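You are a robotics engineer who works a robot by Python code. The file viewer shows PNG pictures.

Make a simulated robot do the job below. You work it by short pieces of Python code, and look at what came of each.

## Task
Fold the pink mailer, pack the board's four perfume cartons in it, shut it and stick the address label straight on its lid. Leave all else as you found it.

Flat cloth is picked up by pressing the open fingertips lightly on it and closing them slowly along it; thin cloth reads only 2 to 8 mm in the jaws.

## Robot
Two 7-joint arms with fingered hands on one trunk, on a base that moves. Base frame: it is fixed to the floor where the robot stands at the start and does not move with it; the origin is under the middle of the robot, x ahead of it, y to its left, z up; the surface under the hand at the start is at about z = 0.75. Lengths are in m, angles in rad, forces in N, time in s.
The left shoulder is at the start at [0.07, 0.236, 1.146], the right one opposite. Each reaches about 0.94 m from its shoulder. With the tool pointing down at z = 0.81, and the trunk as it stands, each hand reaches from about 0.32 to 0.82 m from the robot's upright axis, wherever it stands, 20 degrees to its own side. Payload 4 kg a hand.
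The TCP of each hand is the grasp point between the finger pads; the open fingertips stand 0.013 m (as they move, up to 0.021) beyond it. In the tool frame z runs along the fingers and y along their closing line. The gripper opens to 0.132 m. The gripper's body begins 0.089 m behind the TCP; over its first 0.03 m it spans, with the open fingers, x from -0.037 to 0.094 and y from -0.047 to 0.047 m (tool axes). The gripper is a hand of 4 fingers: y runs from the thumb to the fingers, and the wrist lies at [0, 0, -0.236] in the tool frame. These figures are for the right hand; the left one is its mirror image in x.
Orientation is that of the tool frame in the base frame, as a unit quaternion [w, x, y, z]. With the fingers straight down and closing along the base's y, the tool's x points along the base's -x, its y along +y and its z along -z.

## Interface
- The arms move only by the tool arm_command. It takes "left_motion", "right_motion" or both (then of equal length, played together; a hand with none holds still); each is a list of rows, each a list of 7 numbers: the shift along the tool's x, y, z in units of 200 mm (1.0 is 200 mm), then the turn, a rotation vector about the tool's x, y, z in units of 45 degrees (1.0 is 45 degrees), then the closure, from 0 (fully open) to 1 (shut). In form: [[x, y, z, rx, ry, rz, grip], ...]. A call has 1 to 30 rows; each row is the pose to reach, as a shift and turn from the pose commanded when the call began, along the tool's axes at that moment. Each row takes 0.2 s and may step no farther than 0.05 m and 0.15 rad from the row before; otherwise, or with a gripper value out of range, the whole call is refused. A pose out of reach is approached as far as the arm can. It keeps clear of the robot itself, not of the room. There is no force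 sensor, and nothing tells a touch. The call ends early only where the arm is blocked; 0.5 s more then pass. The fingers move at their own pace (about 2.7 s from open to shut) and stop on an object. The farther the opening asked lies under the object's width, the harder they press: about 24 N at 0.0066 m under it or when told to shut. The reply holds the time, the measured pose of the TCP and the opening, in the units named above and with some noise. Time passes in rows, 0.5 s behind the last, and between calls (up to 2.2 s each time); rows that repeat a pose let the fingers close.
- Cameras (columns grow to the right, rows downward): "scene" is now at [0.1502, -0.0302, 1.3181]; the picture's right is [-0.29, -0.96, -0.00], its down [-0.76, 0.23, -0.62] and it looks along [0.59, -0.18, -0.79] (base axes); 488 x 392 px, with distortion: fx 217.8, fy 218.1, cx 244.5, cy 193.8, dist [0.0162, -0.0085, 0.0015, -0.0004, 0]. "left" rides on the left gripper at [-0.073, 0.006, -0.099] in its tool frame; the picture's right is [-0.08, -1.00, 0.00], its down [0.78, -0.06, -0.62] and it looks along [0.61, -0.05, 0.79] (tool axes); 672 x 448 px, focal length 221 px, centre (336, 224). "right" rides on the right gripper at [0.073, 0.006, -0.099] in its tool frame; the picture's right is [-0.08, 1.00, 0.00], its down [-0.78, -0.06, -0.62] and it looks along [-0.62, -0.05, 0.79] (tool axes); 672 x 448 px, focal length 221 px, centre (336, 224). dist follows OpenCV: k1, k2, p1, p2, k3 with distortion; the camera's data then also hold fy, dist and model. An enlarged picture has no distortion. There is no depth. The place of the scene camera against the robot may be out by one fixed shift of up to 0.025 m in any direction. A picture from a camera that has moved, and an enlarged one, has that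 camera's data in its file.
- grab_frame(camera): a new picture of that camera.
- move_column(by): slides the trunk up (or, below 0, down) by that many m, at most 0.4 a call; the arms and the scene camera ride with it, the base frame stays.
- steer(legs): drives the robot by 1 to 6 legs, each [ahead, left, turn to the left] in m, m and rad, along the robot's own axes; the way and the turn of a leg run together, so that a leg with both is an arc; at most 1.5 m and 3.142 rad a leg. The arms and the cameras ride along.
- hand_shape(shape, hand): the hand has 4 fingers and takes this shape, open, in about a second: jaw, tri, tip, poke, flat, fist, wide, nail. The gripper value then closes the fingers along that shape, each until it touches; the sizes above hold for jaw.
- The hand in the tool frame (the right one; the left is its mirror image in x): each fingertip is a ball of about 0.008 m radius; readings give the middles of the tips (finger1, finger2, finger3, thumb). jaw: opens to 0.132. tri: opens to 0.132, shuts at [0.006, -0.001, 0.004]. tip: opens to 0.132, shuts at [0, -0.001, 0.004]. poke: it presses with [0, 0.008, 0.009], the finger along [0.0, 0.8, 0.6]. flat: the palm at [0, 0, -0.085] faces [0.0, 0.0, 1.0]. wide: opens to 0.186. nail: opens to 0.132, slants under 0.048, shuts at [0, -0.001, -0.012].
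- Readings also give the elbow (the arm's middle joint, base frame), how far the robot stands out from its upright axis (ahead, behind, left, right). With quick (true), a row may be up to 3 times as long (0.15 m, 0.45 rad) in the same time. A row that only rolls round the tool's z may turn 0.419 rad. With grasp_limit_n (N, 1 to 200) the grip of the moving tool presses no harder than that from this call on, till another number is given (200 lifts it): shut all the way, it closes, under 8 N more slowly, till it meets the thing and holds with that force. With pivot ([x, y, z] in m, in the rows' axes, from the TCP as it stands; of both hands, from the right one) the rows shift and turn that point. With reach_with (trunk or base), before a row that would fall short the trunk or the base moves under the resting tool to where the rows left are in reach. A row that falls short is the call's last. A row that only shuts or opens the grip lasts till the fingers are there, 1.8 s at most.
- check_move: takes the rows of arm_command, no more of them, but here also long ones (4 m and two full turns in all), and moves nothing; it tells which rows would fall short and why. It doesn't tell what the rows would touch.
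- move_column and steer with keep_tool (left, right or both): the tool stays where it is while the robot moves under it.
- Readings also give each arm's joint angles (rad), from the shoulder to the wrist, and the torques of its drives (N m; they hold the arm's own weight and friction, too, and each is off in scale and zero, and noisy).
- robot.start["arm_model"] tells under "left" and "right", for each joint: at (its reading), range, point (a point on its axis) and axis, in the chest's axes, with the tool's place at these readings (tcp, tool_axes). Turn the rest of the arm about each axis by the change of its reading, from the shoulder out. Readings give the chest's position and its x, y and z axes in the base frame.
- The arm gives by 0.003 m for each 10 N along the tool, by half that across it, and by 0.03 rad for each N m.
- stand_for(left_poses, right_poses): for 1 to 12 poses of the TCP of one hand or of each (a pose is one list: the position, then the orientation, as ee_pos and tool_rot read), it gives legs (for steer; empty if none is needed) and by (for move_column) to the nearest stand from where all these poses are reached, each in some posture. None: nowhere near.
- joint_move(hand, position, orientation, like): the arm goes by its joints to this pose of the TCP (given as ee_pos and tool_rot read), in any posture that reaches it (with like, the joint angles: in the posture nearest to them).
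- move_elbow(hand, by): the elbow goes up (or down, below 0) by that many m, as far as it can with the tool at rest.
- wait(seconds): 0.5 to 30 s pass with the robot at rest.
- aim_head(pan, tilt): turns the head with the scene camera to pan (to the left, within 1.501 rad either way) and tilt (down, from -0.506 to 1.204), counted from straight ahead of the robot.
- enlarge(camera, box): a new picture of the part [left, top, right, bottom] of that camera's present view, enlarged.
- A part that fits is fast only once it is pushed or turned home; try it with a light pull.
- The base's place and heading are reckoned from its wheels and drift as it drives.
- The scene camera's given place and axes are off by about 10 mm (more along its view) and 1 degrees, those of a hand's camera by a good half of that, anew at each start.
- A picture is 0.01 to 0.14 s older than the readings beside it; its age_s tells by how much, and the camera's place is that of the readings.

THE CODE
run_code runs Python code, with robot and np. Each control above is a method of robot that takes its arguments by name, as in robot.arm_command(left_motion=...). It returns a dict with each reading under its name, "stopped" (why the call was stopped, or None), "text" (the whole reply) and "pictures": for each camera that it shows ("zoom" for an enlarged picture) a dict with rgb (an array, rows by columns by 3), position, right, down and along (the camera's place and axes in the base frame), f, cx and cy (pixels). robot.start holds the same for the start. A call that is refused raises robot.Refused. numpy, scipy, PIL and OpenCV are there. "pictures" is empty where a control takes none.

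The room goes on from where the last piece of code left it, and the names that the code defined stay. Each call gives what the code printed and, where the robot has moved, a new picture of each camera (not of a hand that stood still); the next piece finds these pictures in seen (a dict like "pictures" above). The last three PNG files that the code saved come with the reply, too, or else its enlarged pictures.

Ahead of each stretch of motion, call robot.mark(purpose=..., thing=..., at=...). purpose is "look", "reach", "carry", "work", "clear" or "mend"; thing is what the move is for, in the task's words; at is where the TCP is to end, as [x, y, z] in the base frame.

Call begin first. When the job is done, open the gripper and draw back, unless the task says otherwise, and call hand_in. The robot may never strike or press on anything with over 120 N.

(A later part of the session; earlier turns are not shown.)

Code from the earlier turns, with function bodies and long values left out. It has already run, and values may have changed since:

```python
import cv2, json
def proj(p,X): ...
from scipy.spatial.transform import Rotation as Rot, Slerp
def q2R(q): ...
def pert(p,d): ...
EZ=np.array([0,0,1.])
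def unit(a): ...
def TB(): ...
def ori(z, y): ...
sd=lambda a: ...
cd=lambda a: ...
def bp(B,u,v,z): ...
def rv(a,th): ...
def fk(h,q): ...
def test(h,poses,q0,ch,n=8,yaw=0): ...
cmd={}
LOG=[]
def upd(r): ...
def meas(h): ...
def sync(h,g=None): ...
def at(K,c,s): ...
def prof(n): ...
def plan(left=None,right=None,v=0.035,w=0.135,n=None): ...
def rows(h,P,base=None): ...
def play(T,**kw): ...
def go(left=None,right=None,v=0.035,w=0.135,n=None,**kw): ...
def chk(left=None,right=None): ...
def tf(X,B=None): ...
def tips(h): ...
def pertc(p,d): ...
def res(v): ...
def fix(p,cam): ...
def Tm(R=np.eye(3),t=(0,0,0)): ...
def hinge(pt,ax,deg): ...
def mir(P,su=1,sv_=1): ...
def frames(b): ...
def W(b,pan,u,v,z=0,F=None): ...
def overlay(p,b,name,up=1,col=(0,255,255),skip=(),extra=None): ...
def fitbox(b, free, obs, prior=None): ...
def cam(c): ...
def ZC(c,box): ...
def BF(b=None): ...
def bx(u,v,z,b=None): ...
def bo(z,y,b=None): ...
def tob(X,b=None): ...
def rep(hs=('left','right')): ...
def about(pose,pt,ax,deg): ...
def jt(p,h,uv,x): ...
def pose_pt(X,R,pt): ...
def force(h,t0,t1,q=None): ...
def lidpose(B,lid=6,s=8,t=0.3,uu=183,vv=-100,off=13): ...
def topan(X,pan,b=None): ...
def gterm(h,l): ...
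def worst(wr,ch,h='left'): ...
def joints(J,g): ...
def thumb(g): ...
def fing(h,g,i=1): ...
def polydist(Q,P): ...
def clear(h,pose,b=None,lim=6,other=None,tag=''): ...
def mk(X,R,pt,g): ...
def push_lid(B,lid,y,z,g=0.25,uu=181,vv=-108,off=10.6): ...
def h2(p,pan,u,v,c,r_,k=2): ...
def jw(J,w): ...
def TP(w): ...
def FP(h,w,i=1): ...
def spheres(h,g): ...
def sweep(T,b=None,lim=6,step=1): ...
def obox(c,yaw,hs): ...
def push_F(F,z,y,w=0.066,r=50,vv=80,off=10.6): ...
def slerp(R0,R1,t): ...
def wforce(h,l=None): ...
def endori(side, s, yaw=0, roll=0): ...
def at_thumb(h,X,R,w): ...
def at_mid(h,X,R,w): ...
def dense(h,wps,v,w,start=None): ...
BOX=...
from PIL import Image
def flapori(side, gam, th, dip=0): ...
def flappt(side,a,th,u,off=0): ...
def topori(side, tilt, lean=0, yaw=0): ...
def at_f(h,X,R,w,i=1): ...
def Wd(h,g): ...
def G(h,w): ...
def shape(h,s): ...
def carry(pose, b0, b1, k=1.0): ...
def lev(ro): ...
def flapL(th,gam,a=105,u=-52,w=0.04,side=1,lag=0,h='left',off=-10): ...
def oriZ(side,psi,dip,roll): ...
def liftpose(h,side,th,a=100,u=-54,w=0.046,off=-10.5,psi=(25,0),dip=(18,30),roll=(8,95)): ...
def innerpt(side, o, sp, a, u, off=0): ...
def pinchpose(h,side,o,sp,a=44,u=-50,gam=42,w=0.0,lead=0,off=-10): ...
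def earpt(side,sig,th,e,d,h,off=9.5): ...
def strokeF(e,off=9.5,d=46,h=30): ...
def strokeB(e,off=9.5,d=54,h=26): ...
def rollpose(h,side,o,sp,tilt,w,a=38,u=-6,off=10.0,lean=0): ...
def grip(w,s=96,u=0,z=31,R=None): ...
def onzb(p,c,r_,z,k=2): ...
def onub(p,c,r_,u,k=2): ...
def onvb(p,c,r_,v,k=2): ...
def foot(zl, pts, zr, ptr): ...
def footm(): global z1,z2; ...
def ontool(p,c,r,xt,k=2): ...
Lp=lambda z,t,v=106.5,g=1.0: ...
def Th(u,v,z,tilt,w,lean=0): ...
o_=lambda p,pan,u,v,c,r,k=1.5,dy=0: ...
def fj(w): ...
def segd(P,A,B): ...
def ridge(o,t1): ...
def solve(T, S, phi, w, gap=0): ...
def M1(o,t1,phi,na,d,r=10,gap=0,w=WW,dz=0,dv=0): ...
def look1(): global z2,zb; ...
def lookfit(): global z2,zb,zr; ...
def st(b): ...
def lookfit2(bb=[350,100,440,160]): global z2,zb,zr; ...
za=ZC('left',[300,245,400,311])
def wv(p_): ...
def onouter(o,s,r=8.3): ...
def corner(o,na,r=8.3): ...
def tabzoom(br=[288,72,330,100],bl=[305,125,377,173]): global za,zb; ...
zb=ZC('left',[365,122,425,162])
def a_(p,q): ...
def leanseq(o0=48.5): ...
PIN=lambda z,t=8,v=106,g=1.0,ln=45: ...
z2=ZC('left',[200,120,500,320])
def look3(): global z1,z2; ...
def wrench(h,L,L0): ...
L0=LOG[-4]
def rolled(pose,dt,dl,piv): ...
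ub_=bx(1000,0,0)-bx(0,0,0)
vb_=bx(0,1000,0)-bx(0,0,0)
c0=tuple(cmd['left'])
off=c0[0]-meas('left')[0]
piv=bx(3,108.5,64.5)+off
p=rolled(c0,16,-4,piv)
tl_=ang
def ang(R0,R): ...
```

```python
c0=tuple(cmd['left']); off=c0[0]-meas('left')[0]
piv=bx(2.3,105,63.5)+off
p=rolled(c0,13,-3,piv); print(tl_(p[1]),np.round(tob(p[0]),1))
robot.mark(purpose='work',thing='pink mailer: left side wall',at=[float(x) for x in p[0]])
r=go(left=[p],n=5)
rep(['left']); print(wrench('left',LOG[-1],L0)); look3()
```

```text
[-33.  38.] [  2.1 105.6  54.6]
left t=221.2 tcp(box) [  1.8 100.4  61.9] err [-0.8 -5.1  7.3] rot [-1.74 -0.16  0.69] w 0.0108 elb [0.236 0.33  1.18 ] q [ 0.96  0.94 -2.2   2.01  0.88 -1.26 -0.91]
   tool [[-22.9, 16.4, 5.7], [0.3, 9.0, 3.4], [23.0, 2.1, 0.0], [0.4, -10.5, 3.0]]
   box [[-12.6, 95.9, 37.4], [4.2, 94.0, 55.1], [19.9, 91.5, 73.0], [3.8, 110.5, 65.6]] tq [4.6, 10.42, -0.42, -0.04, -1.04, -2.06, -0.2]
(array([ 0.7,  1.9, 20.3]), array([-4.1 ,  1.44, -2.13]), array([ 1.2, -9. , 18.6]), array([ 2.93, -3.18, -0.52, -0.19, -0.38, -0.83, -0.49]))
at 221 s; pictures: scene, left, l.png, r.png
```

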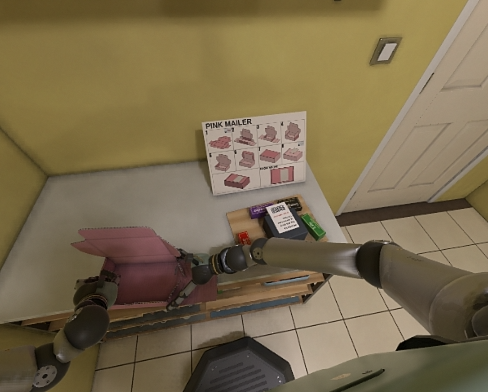

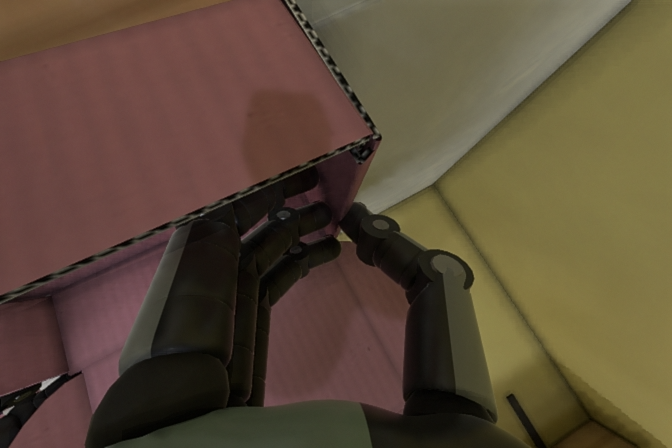

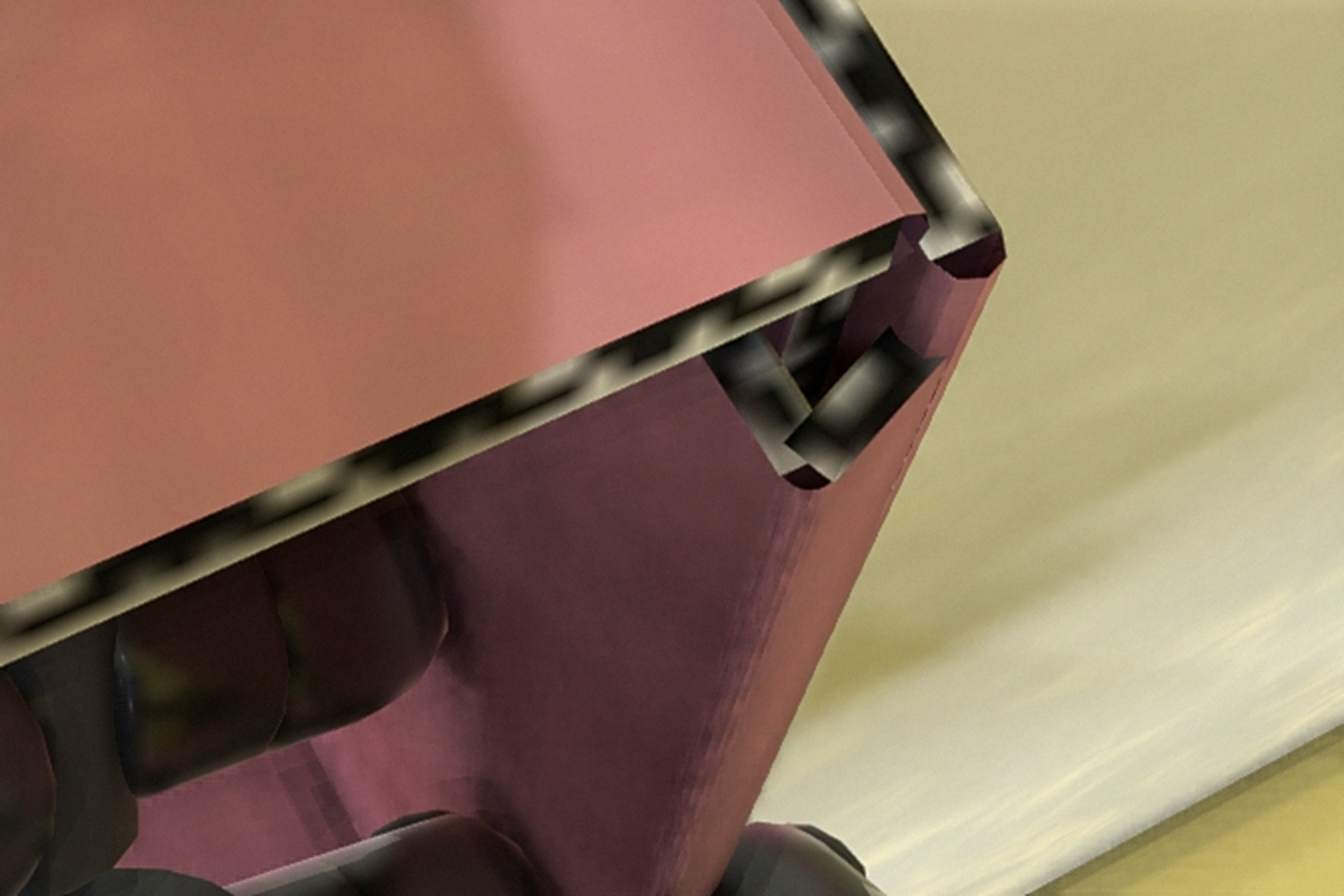

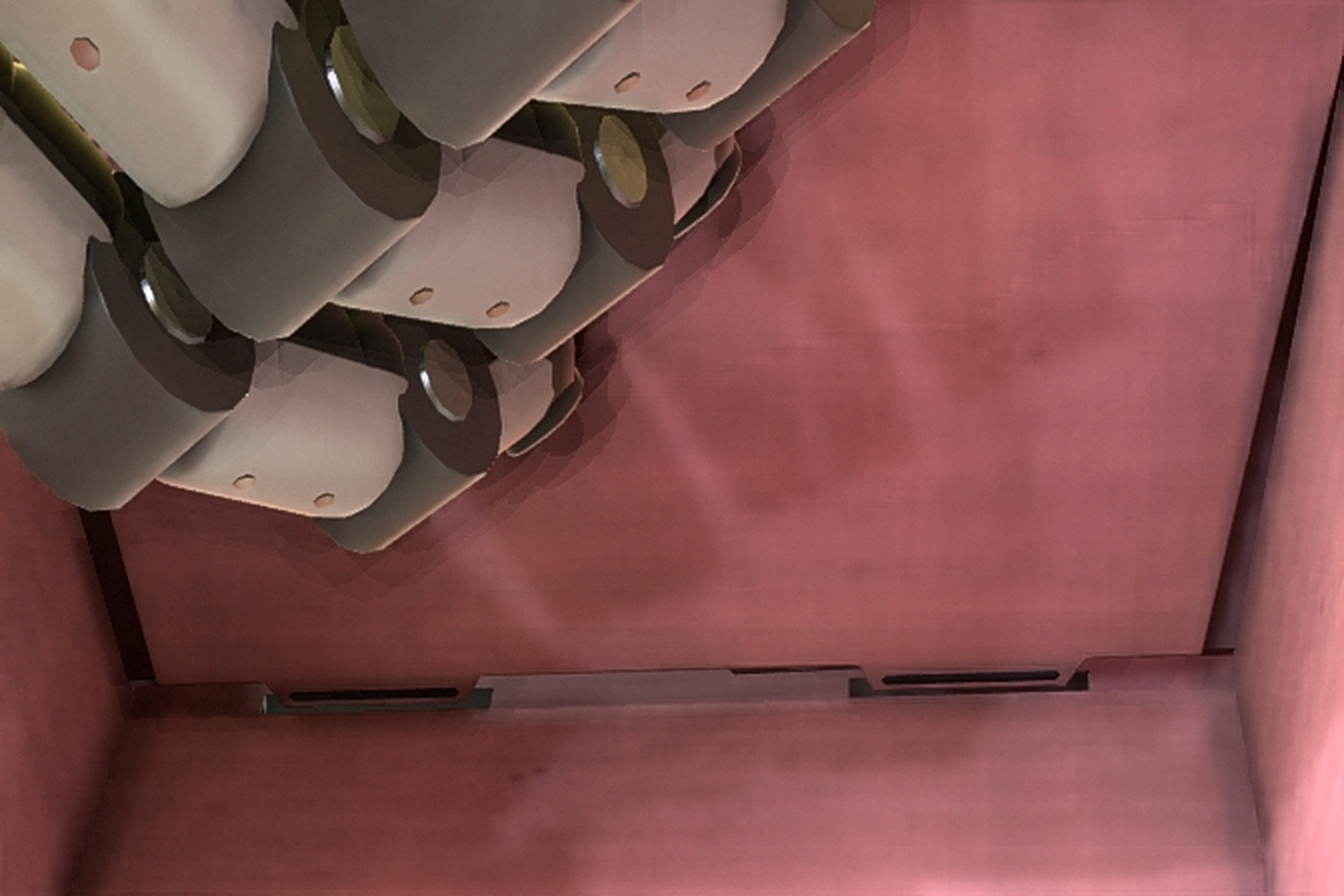

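```python
def tabs2(b1=[294,66,330,90],b2=[360,64,396,88]):
    global za,zb
    za=ZC('right',b1); zb=ZC('right',b2)
    A=np.vstack([np.clip(z['rgb'][112:336]*2.4,0,255).astype(np.uint8) for z in (za,zb)])
    Image.fromarray(A).resize((1344,896),Image.LANCZOS).save('a.png')
tabs2()
zc=ZC('left',[330,120,405,170]); Image.fromarray(np.clip(zc['rgb']*2.4,0,255).astype(np.uint8)).resize((1344,896),Image.LANCZOS).save('l.png')
```

```text
at 221 s; pictures: a.png, l.png
```

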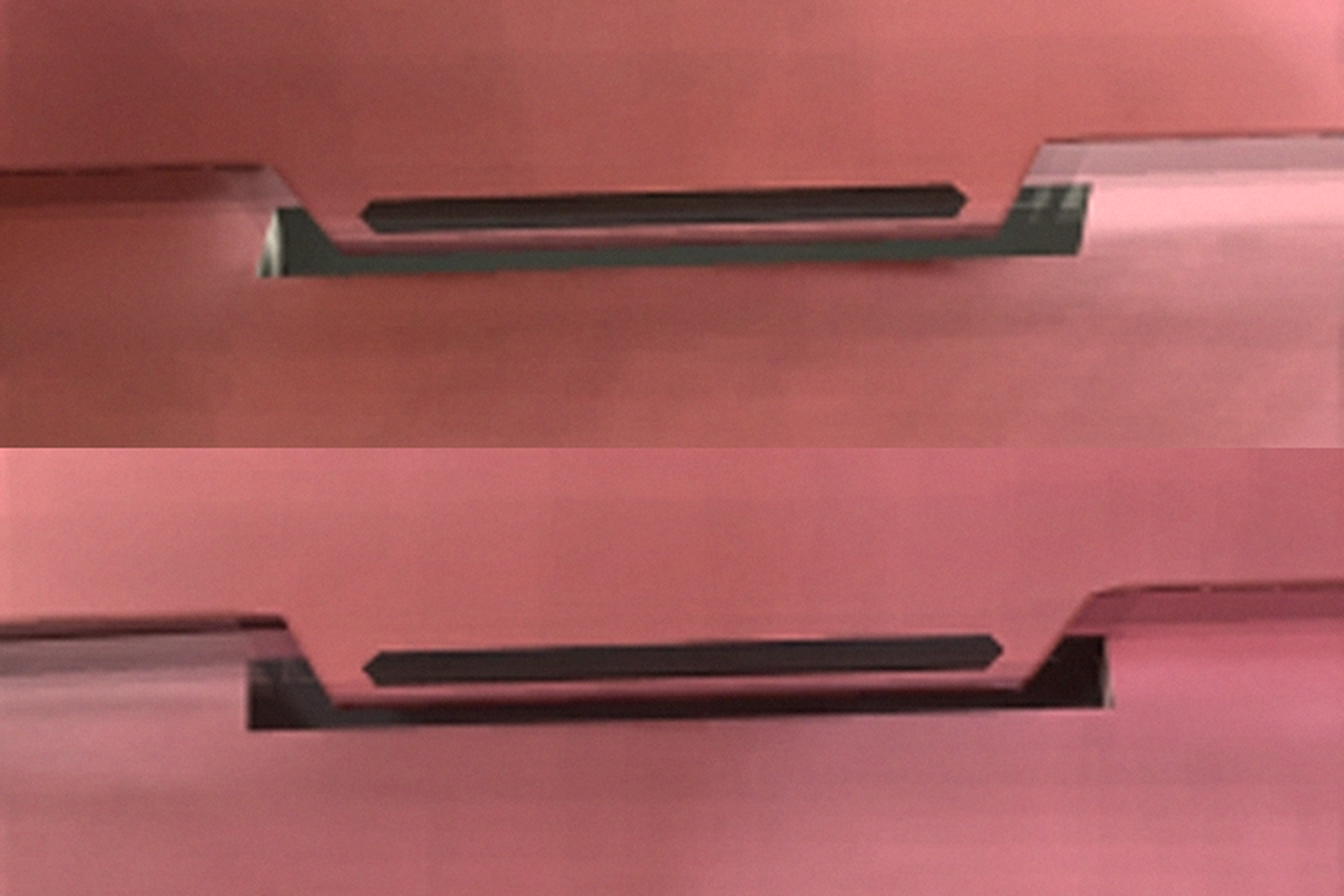

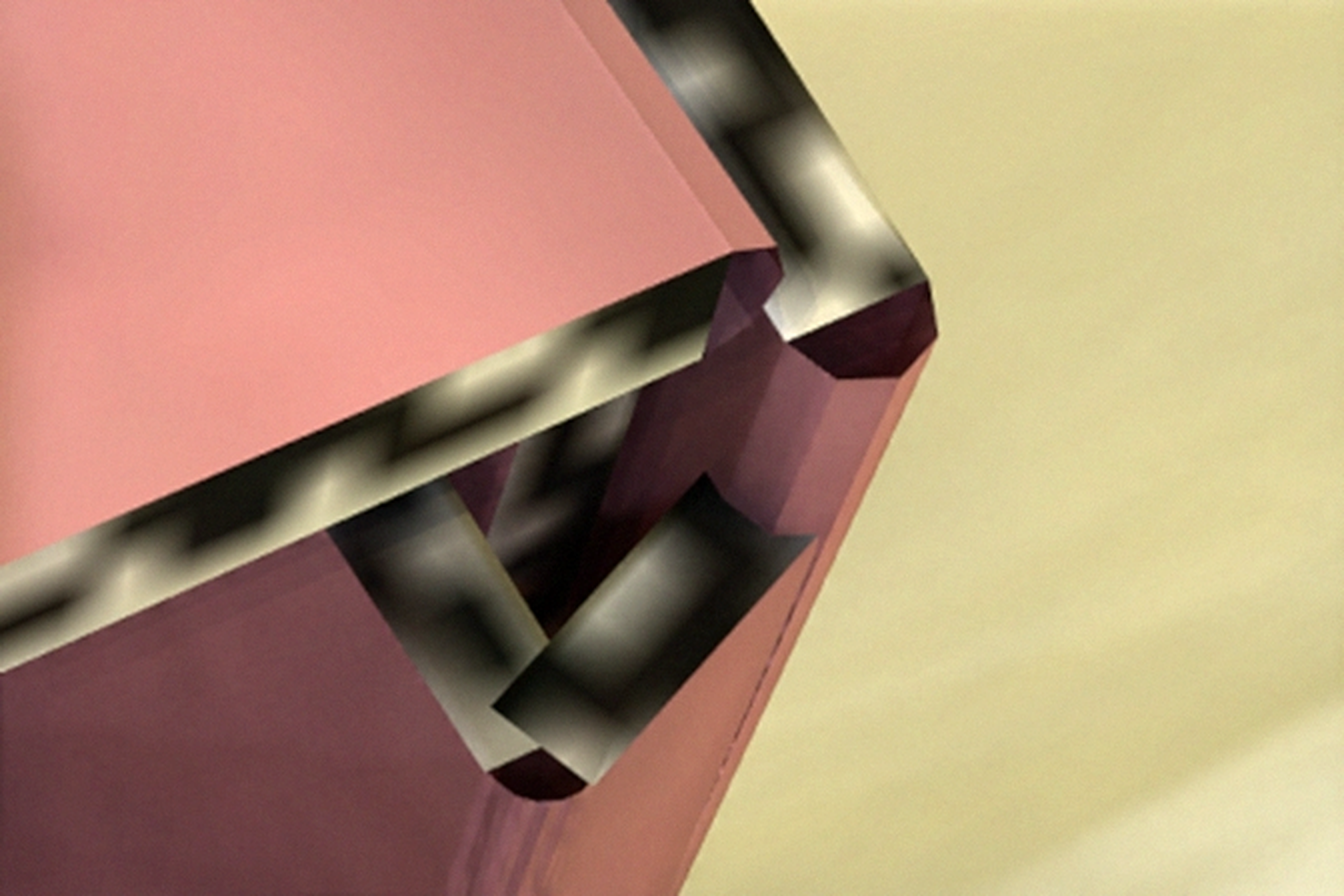

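```python
def angs(p,segs,uu=-67):
    for n,(a,b) in segs.items():
        A=onub(p,*a,uu);B=onub(p,*b,uu); d=B-A
        print(n,np.round(A[1:],2),np.round(B[1:],2),'ang %.1f'%np.degrees(np.arctan2(d[2],-d[1])),'len %.2f'%np.linalg.norm(d))
angs(zc,{'spO':((815,537),(592,783)),'spI':((707,474),(493,708)),'inn':((328,530),(487,772)),'out':((752,0),(928,282)),'front':((730,253),(0,567))})
# earlier picture
Lq=LOG[-2]; p0=np.array(Lq['left_ee_pos']);R0=q2R(Lq['left_tool_rot']); p1,R1=meas('left')
old=dict(z2); M=R0@R1.T
old['position']=p0+M@(np.array(z2['position'])-p1)
for k in('right','down','along'): old[k]=M@np.array(z2[k])
angs(old,{'spO':((828,540),(692,657)),'spI':((780,503),(652,611)),'inn':((592,493),(645,642)),'out':((753,0),(889,432)),'front':((775,408),(0,580))})
```

```text
spO [105.6  65. ] [100.6  67. ] ang 21.8 len 5.39
spI [104.7  63.4] [99.9 65.3] ang 21.6 len 5.16
inn [99.1 61.7] [99.3 66.1] ang 92.6 len 4.40
out [109.5  56.6] [109.4  62.1] ang 89.0 len 5.50
front [106.9  60.3] [94.5 60.1] ang -0.9 len 12.40
spO [103.7  66. ] [98.8 68.4] ang 26.1 len 5.46
spI [102.7  64.5] [98.1 66.8] ang 26.6 len 5.14
inn [97.5 62.9] [97.7 67.6] ang 92.4 len 4.70
out [106.8  48.6] [106.5  63.2] ang 88.8 len 14.60
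front [103.4  61.6] [80.7 61.2] ang -1.0 len 22.70
at 221 s; pictures: none, as the robot has not moved
```

```python
zc=ZC('left',[280,160,400,240]); 
im=np.clip(zc['rgb']*3.0,0,255).astype(np.uint8); im=cv2.resize(im,None,fx=2,fy=2,interpolation=cv2.INTER_CUBIC)
for t in tips('left'):
    c=proj(zc,t)[0]*2; d=np.dot(t-zc['position'],zc['along']); cv2.circle(im,tuple(c.astype(int)),int(0.008*zc['f']*2/d),(0,255,255),1)
Image.fromarray(im).save('l.png')
zs=ZC('scene',[55,255,135,319]); Image.fromarray(np.clip(zs['rgb']*1.6,0,255).astype(np.uint8)).resize((976,784),Image.LANCZOS).save('s.png')
print(np.round(tob(np.array(zc['position'])),1))
```

```text
[-118.1   77.5   87.4]
at 221 s; pictures: l.png, s.png
```

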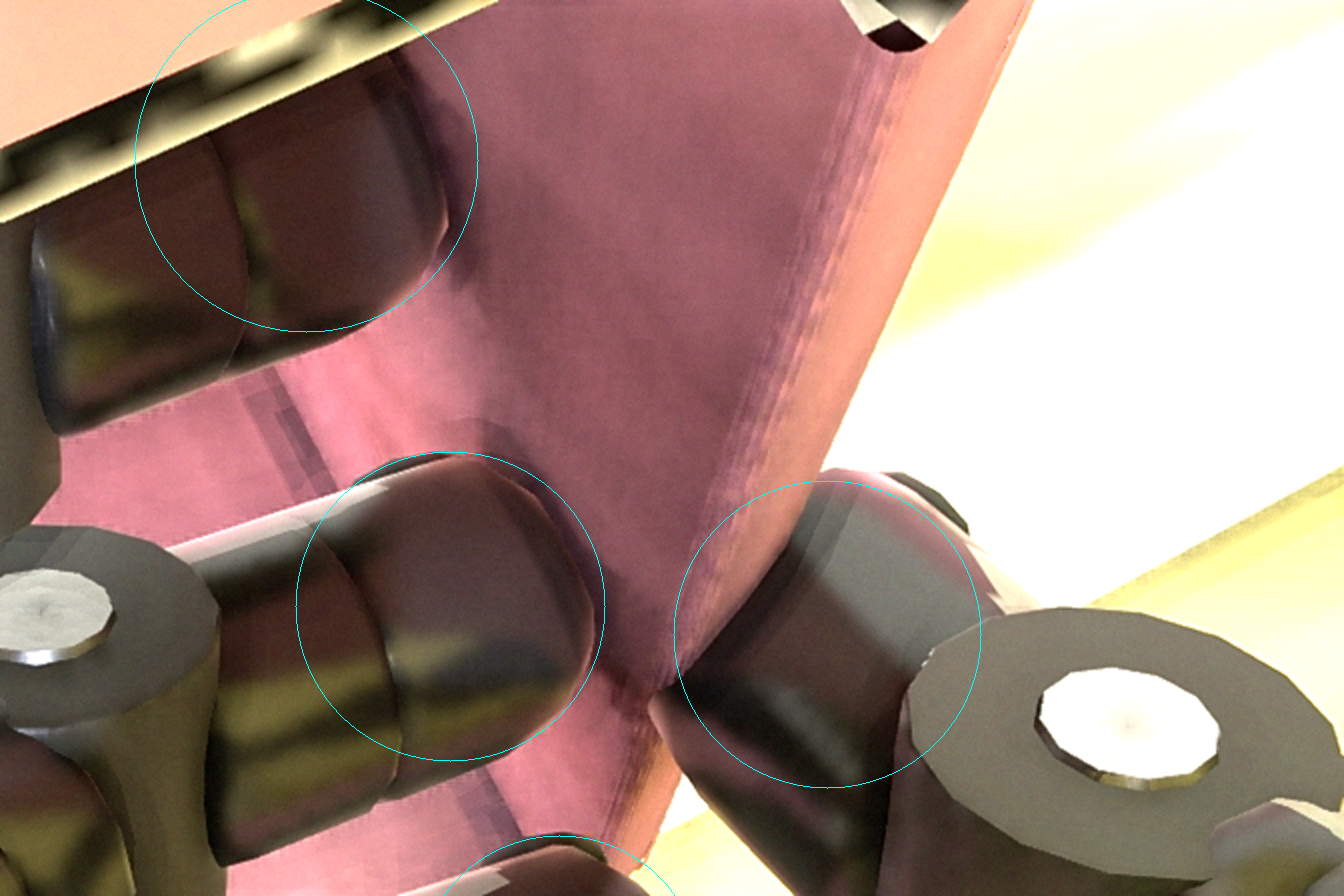

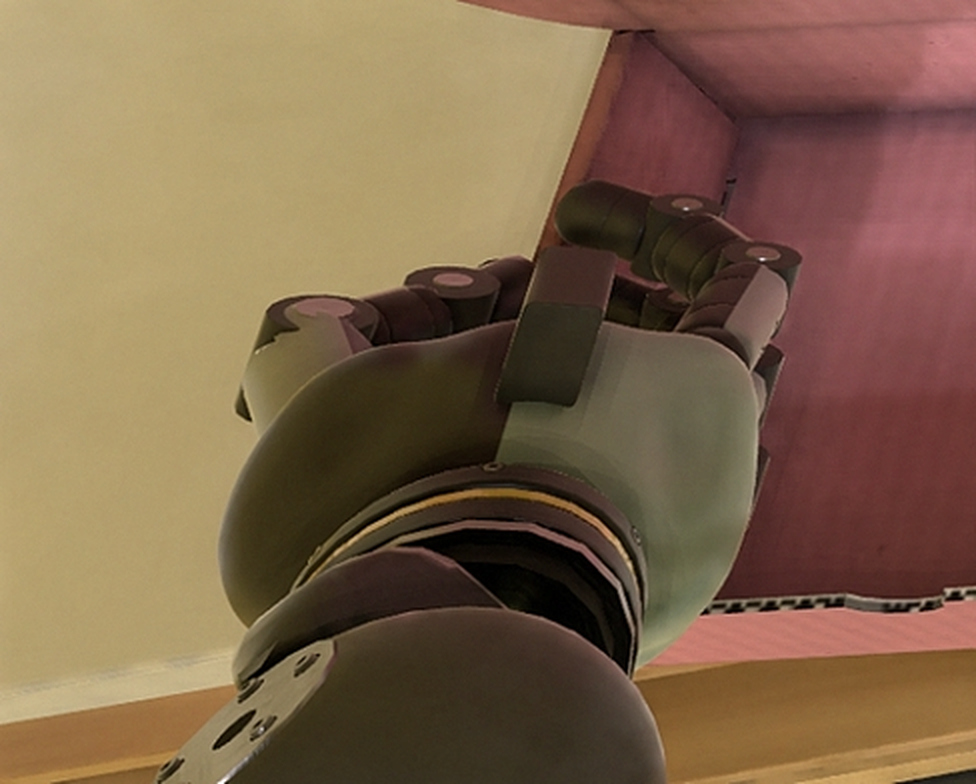

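```python
c0=tuple(cmd['left']); off=c0[0]-meas('left')[0]
piv=bx(3.8,104,61)+off
p=rolled(c0,5,0,piv); p=(p[0]-0.007*EZ-0.002*vb_,p[1],p[2]); print(tl_(p[1]),np.round(tob(p[0]),1))
robot.mark(purpose='work',thing='pink mailer: left side wall',at=[float(x) for x in p[0]])
r=go(left=[p],n=4)
rep(['left']); print(wrench('left',LOG[-1],L0)); tabs2()
zc=ZC('left',[300,120,450,220]); Image.fromarray(np.clip(zc['rgb']*2.4,0,255).astype(np.uint8)).resize((1344,896),Image.LANCZOS).save('l.png')
```

```text
[-38.  38.] [  2.1 103.5  47.3]
left t=222.6 tcp(box) [ 2.6 96.1 60. ] err [-0.2 -7.4 12.7] rot [-1.44 -0.38  0.88] w 0.0125 elb [0.258 0.298 1.159] q [ 0.96  0.79 -2.32  1.92  1.26 -1.35 -1.2 ]
   tool [[-23.9, 16.1, 5.2], [0.1, 6.0, 2.7], [23.0, 2.1, 0.0], [-0.1, -14.9, 3.0]]
   box [[-12.8, 94.2, 35.2], [4.4, 92.5, 54.8], [20.8, 86.2, 70.3], [4.1, 109.5, 67.0]] tq [0.55, 9.63, -4.27, -1.58, -2.16, -3.04, -0.29]
(array([ 5.8,  9.1, 35.5]), array([-8.6 ,  4.76, -3.81]), array([ -5.4, -11.8,  41.1]), array([ 4.31, -3.55, -1.56, -0.26, -0.2 , -0.86, -0.58]))
at 223 s; pictures: scene, left, a.png, l.png
```

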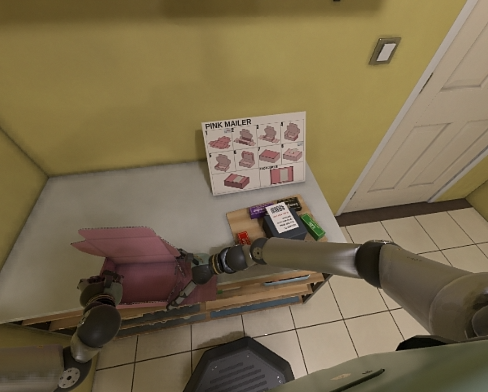

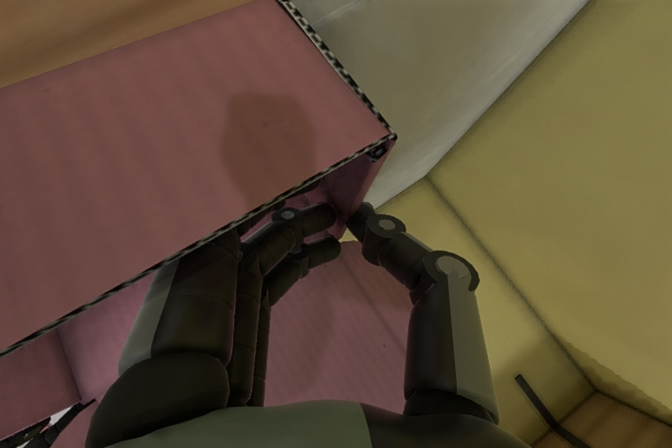

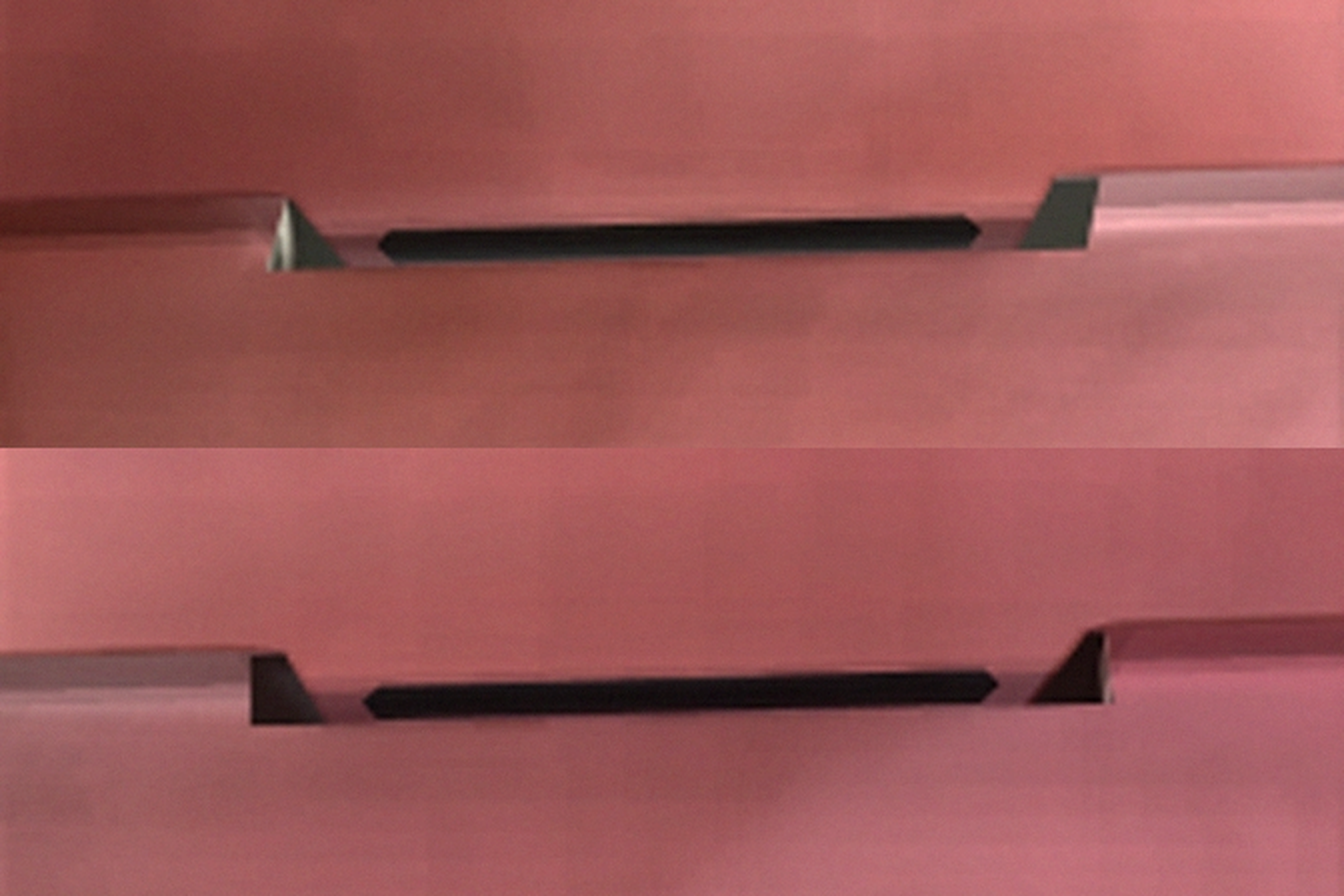

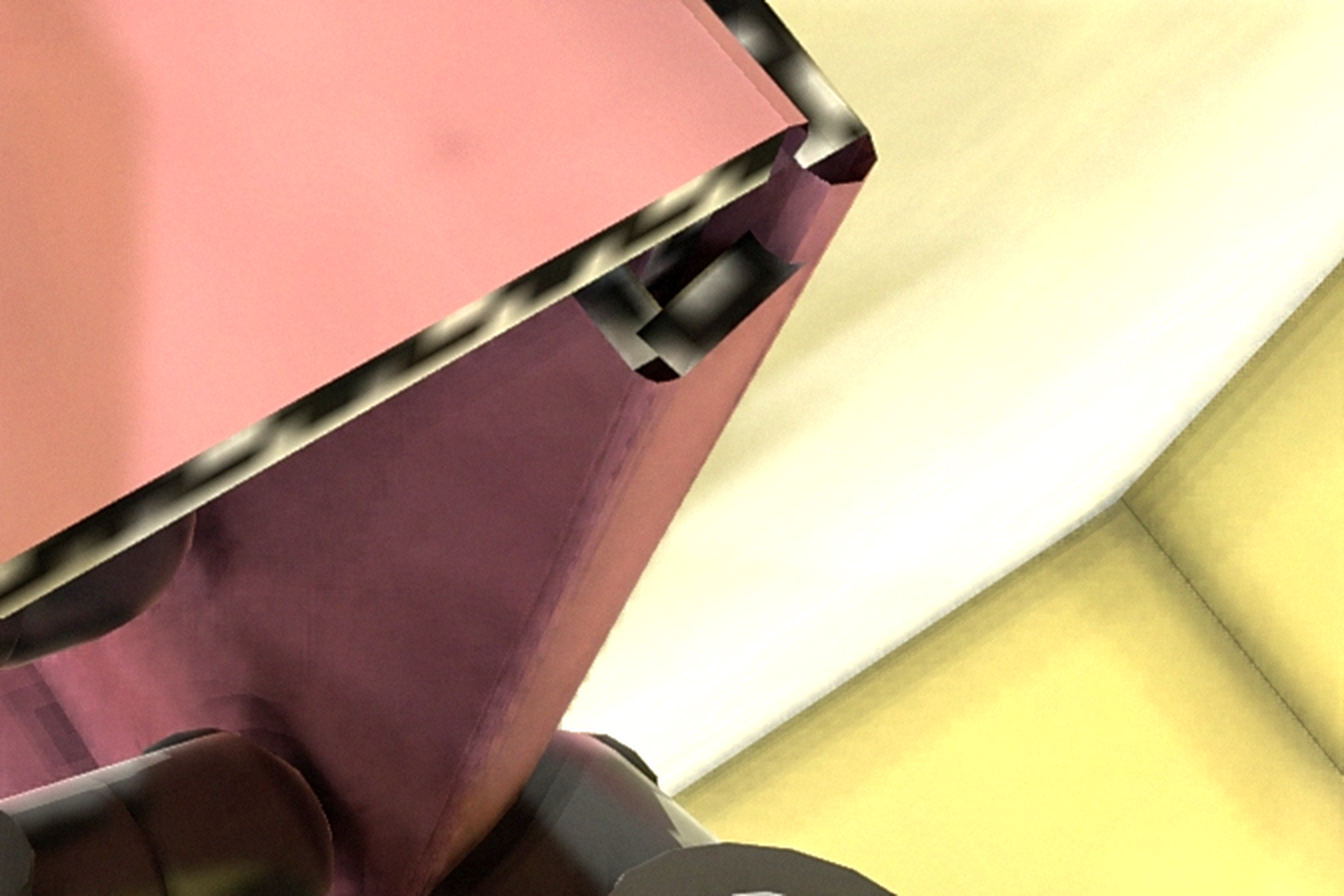

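```python
c0=tuple(cmd['left'])
p=(c0[0]-0.006*EZ-0.001*vb_,c0[1],c0[2])
robot.mark(purpose='work',thing='pink mailer: left side wall',at=[float(x) for x in p[0]])
r=go(left=[p],n=3)
rep(['left']); print(wrench('left',LOG[-1],L0)); tabs2()
zc=ZC('left',[300,120,450,220]); Image.fromarray(np.clip(zc['rgb']*2.4,0,255).astype(np.uint8)).resize((1344,896),Image.LANCZOS).save('l.png')
```

```text
left t=223.7 tcp(box) [ 1.  96.3 58.7] err [-1.6 -6.1 17.4] rot [-1.   -0.64  1.06] w 0.0139 elb [0.261 0.294 1.157] q [ 0.96  0.78 -2.33  1.9   1.28 -1.36 -1.2 ]
   tool [[-23.0, 15.7, 3.9], [0.4, 3.7, 2.5], [23.0, 2.1, 0.0], [-0.4, -18.0, 2.5]]
   box [[-14.4, 93.8, 35.3], [3.0, 94.4, 55.1], [19.2, 86.4, 69.0], [1.8, 112.0, 67.8]] tq [-3.7, 9.02, -5.37, -1.58, -3.2, -2.88, -0.01]
(array([-2.2,  2.7, 49.2]), array([-5.39,  2.76, -2.65]), array([ -8.3, -10.9,  52.3]), array([ 3.3 , -2.61, -1.14, -0.17, -0.2 , -0.66, -0.3 ]))
at 224 s; pictures: scene, a.png, l.png
```

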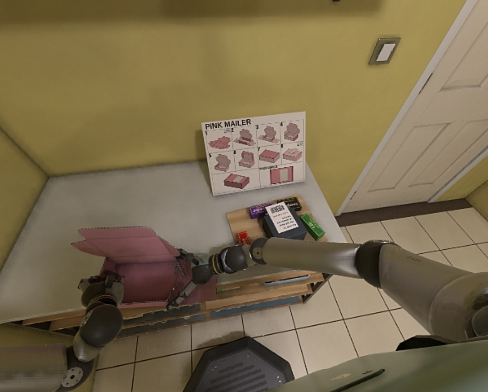

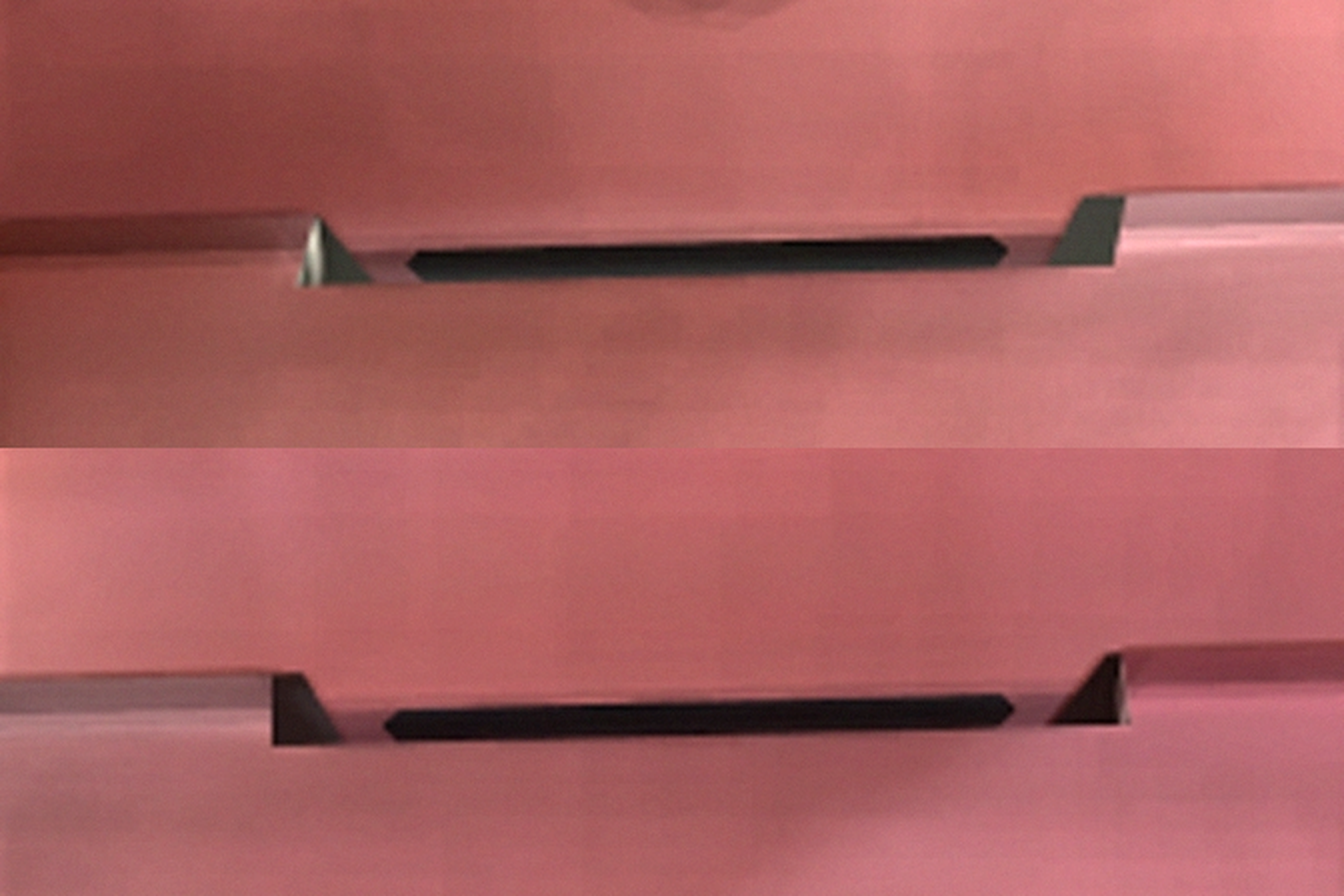

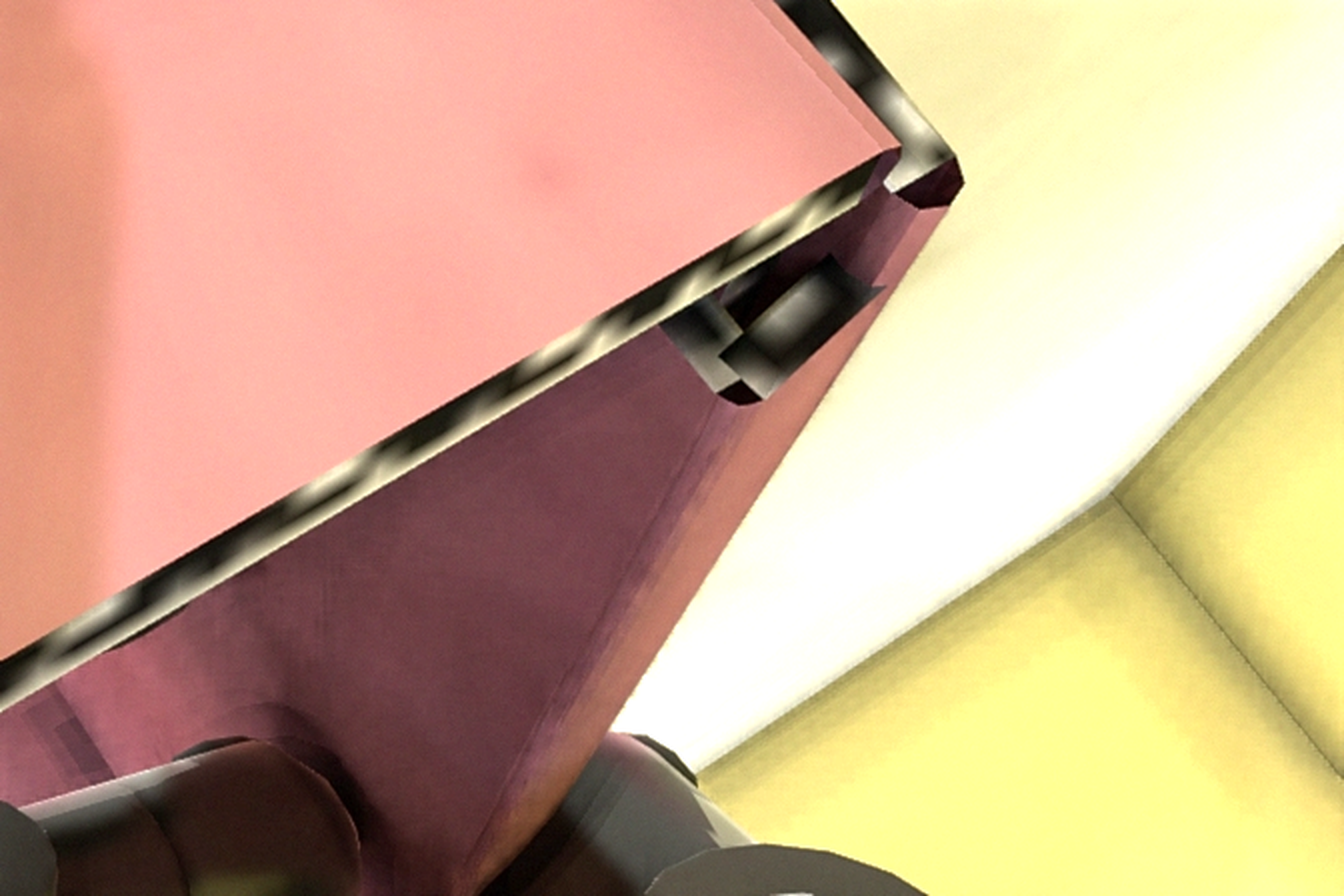

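```python
angs(zc,{'spO':((884,288),(763,398)),'spI':((830,254),(719,356)),'inn':((657,324),(717,394)),'out':((832,0),(956,158)),'front':((882,150),(0,661))},uu=-69)
zq=ZC('left',[300,170,420,250])
im=np.clip(zq['rgb']*3.0,0,255).astype(np.uint8); im=cv2.resize(im,None,fx=2,fy=2,interpolation=cv2.INTER_CUBIC)
for t in tips('left'):
    c=proj(zq,t)[0]*2; d=np.dot(t-zq['position'],zq['along']); cv2.circle(im,tuple(c.astype(int)),int(0.008*zq['f']*2/d),(0,255,255),1)
for px in ((884,288),(763,398),(717,394)):
    A=onub(zc,*px,-69)
    pts=[bx(u_,A[1]-(u_+69)*0.0,A[2]) for u_ in (-40,2,65)]
    for X in pts: cv2.drawMarker(im,tuple((proj(zq,X)[0]*2).astype(int)),(255,255,0),cv2.MARKER_CROSS,11,1)
Image.fromarray(im).save('l.png')
```

```text
spO [104.9  64. ] [99.8 64.9] ang 10.0 len 5.18
spI [104.3  62.3] [99.5 63.1] ang 9.5 len 4.87
inn [98.6 61.4] [98.8 64.1] ang 94.2 len 2.71
out [109.6  55.5] [109.4  61.7] ang 88.2 len 6.20
front [107.7  60.4] [77.8 60.1] ang -0.6 len 29.90
at 224 s; pictures: l.png
```

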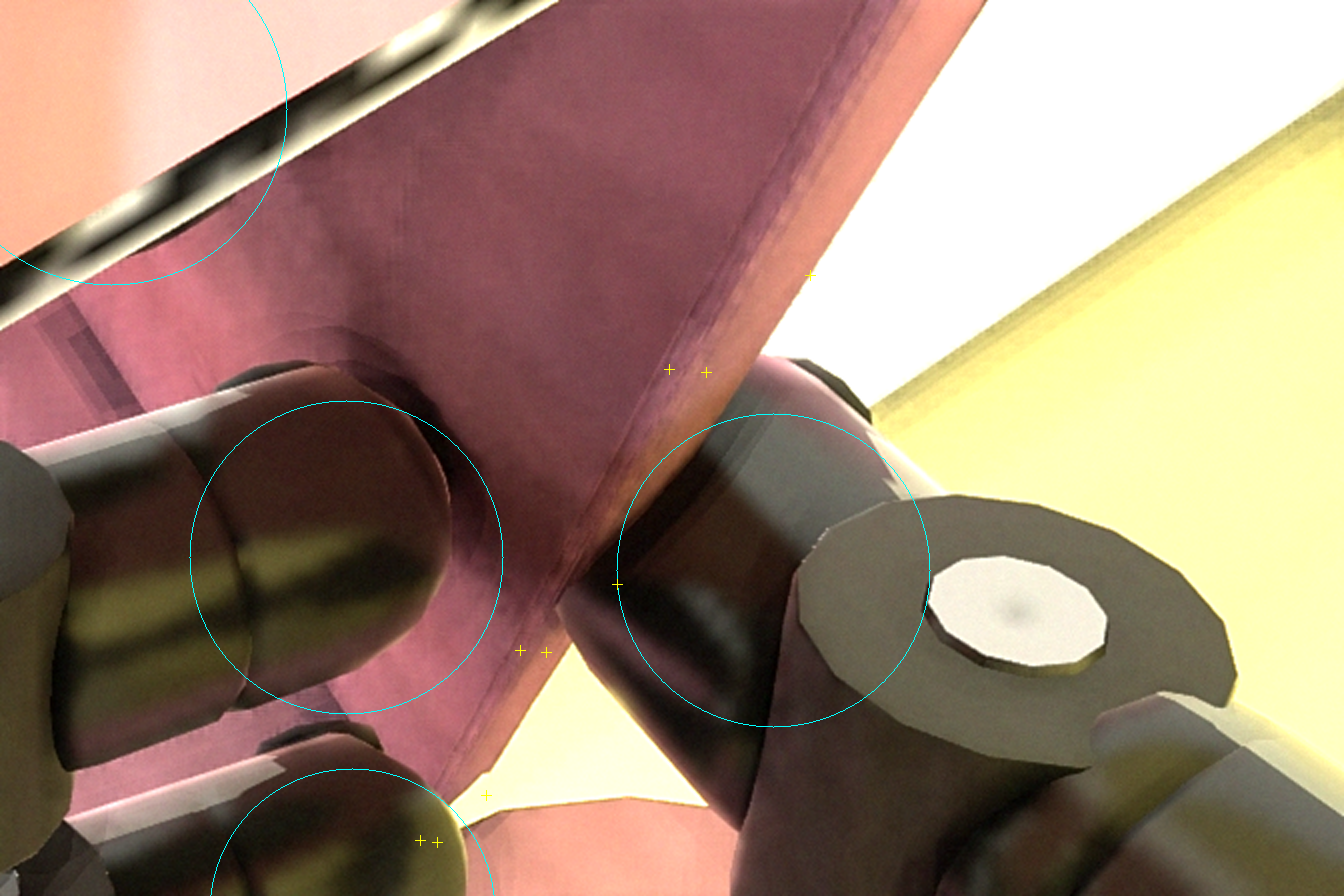

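```python
print('cam',np.round(tob(np.array(za['position'])),1))
zf=2.0
for nm,px in (('near L',(298,286)),('near R',(1114,264)),('far R',(1124,196))):
    print(nm,onzb(za,px[0],px[1]+224,zf))
vn=onzb(za,700,276+224,zf)[1]
for dv in (0,0.5,1,1.5,2,2.5):
    print(dv,[ (nm,float(onvb(za,px[0],px[1]+224,vn+dv)[2])) for nm,px in (('shoulder',(700,205)),('beadtop',(700,243)),('beadmid',(700,259)),('edge',(700,276)))])
zq=ZC('right',[310,72,328,84]); Image.fromarray(np.clip(zq['rgb']*2.6,0,255).astype(np.uint8)).resize((1344,896),Image.LANCZOS).save('a.png')
zq2=ZC('right',[290,40,410,120]); Image.fromarray(np.clip(zq2['rgb']*2.2,0,255).astype(np.uint8)).resize((1344,896),Image.LANCZOS).save('b.png')
```

```text
cam [  15.2 -162.1  131.6]
near L [-46.9  96.3   2. ]
near R [-18.3  95.7   2. ]
far R [-18.3 100.1   2. ]
0 [('shoulder', 4.3), ('beadtop', 3.1), ('beadmid', 2.6), ('edge', 2.0)]
0.5 [('shoulder', 4.0), ('beadtop', 2.8), ('beadmid', 2.3), ('edge', 1.8)]
1 [('shoulder', 3.8), ('beadtop', 2.6), ('beadmid', 2.1), ('edge', 1.5)]
1.5 [('shoulder', 3.6), ('beadtop', 2.3), ('beadmid', 1.8), ('edge', 1.3)]
2 [('shoulder', 3.3), ('beadtop', 2.1), ('beadmid', 1.6), ('edge', 1.0)]
2.5 [('shoulder', 3.1), ('beadtop', 1.8), ('beadmid', 1.3), ('edge', 0.8)]
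at 224 s; pictures: a.png, b.png
```

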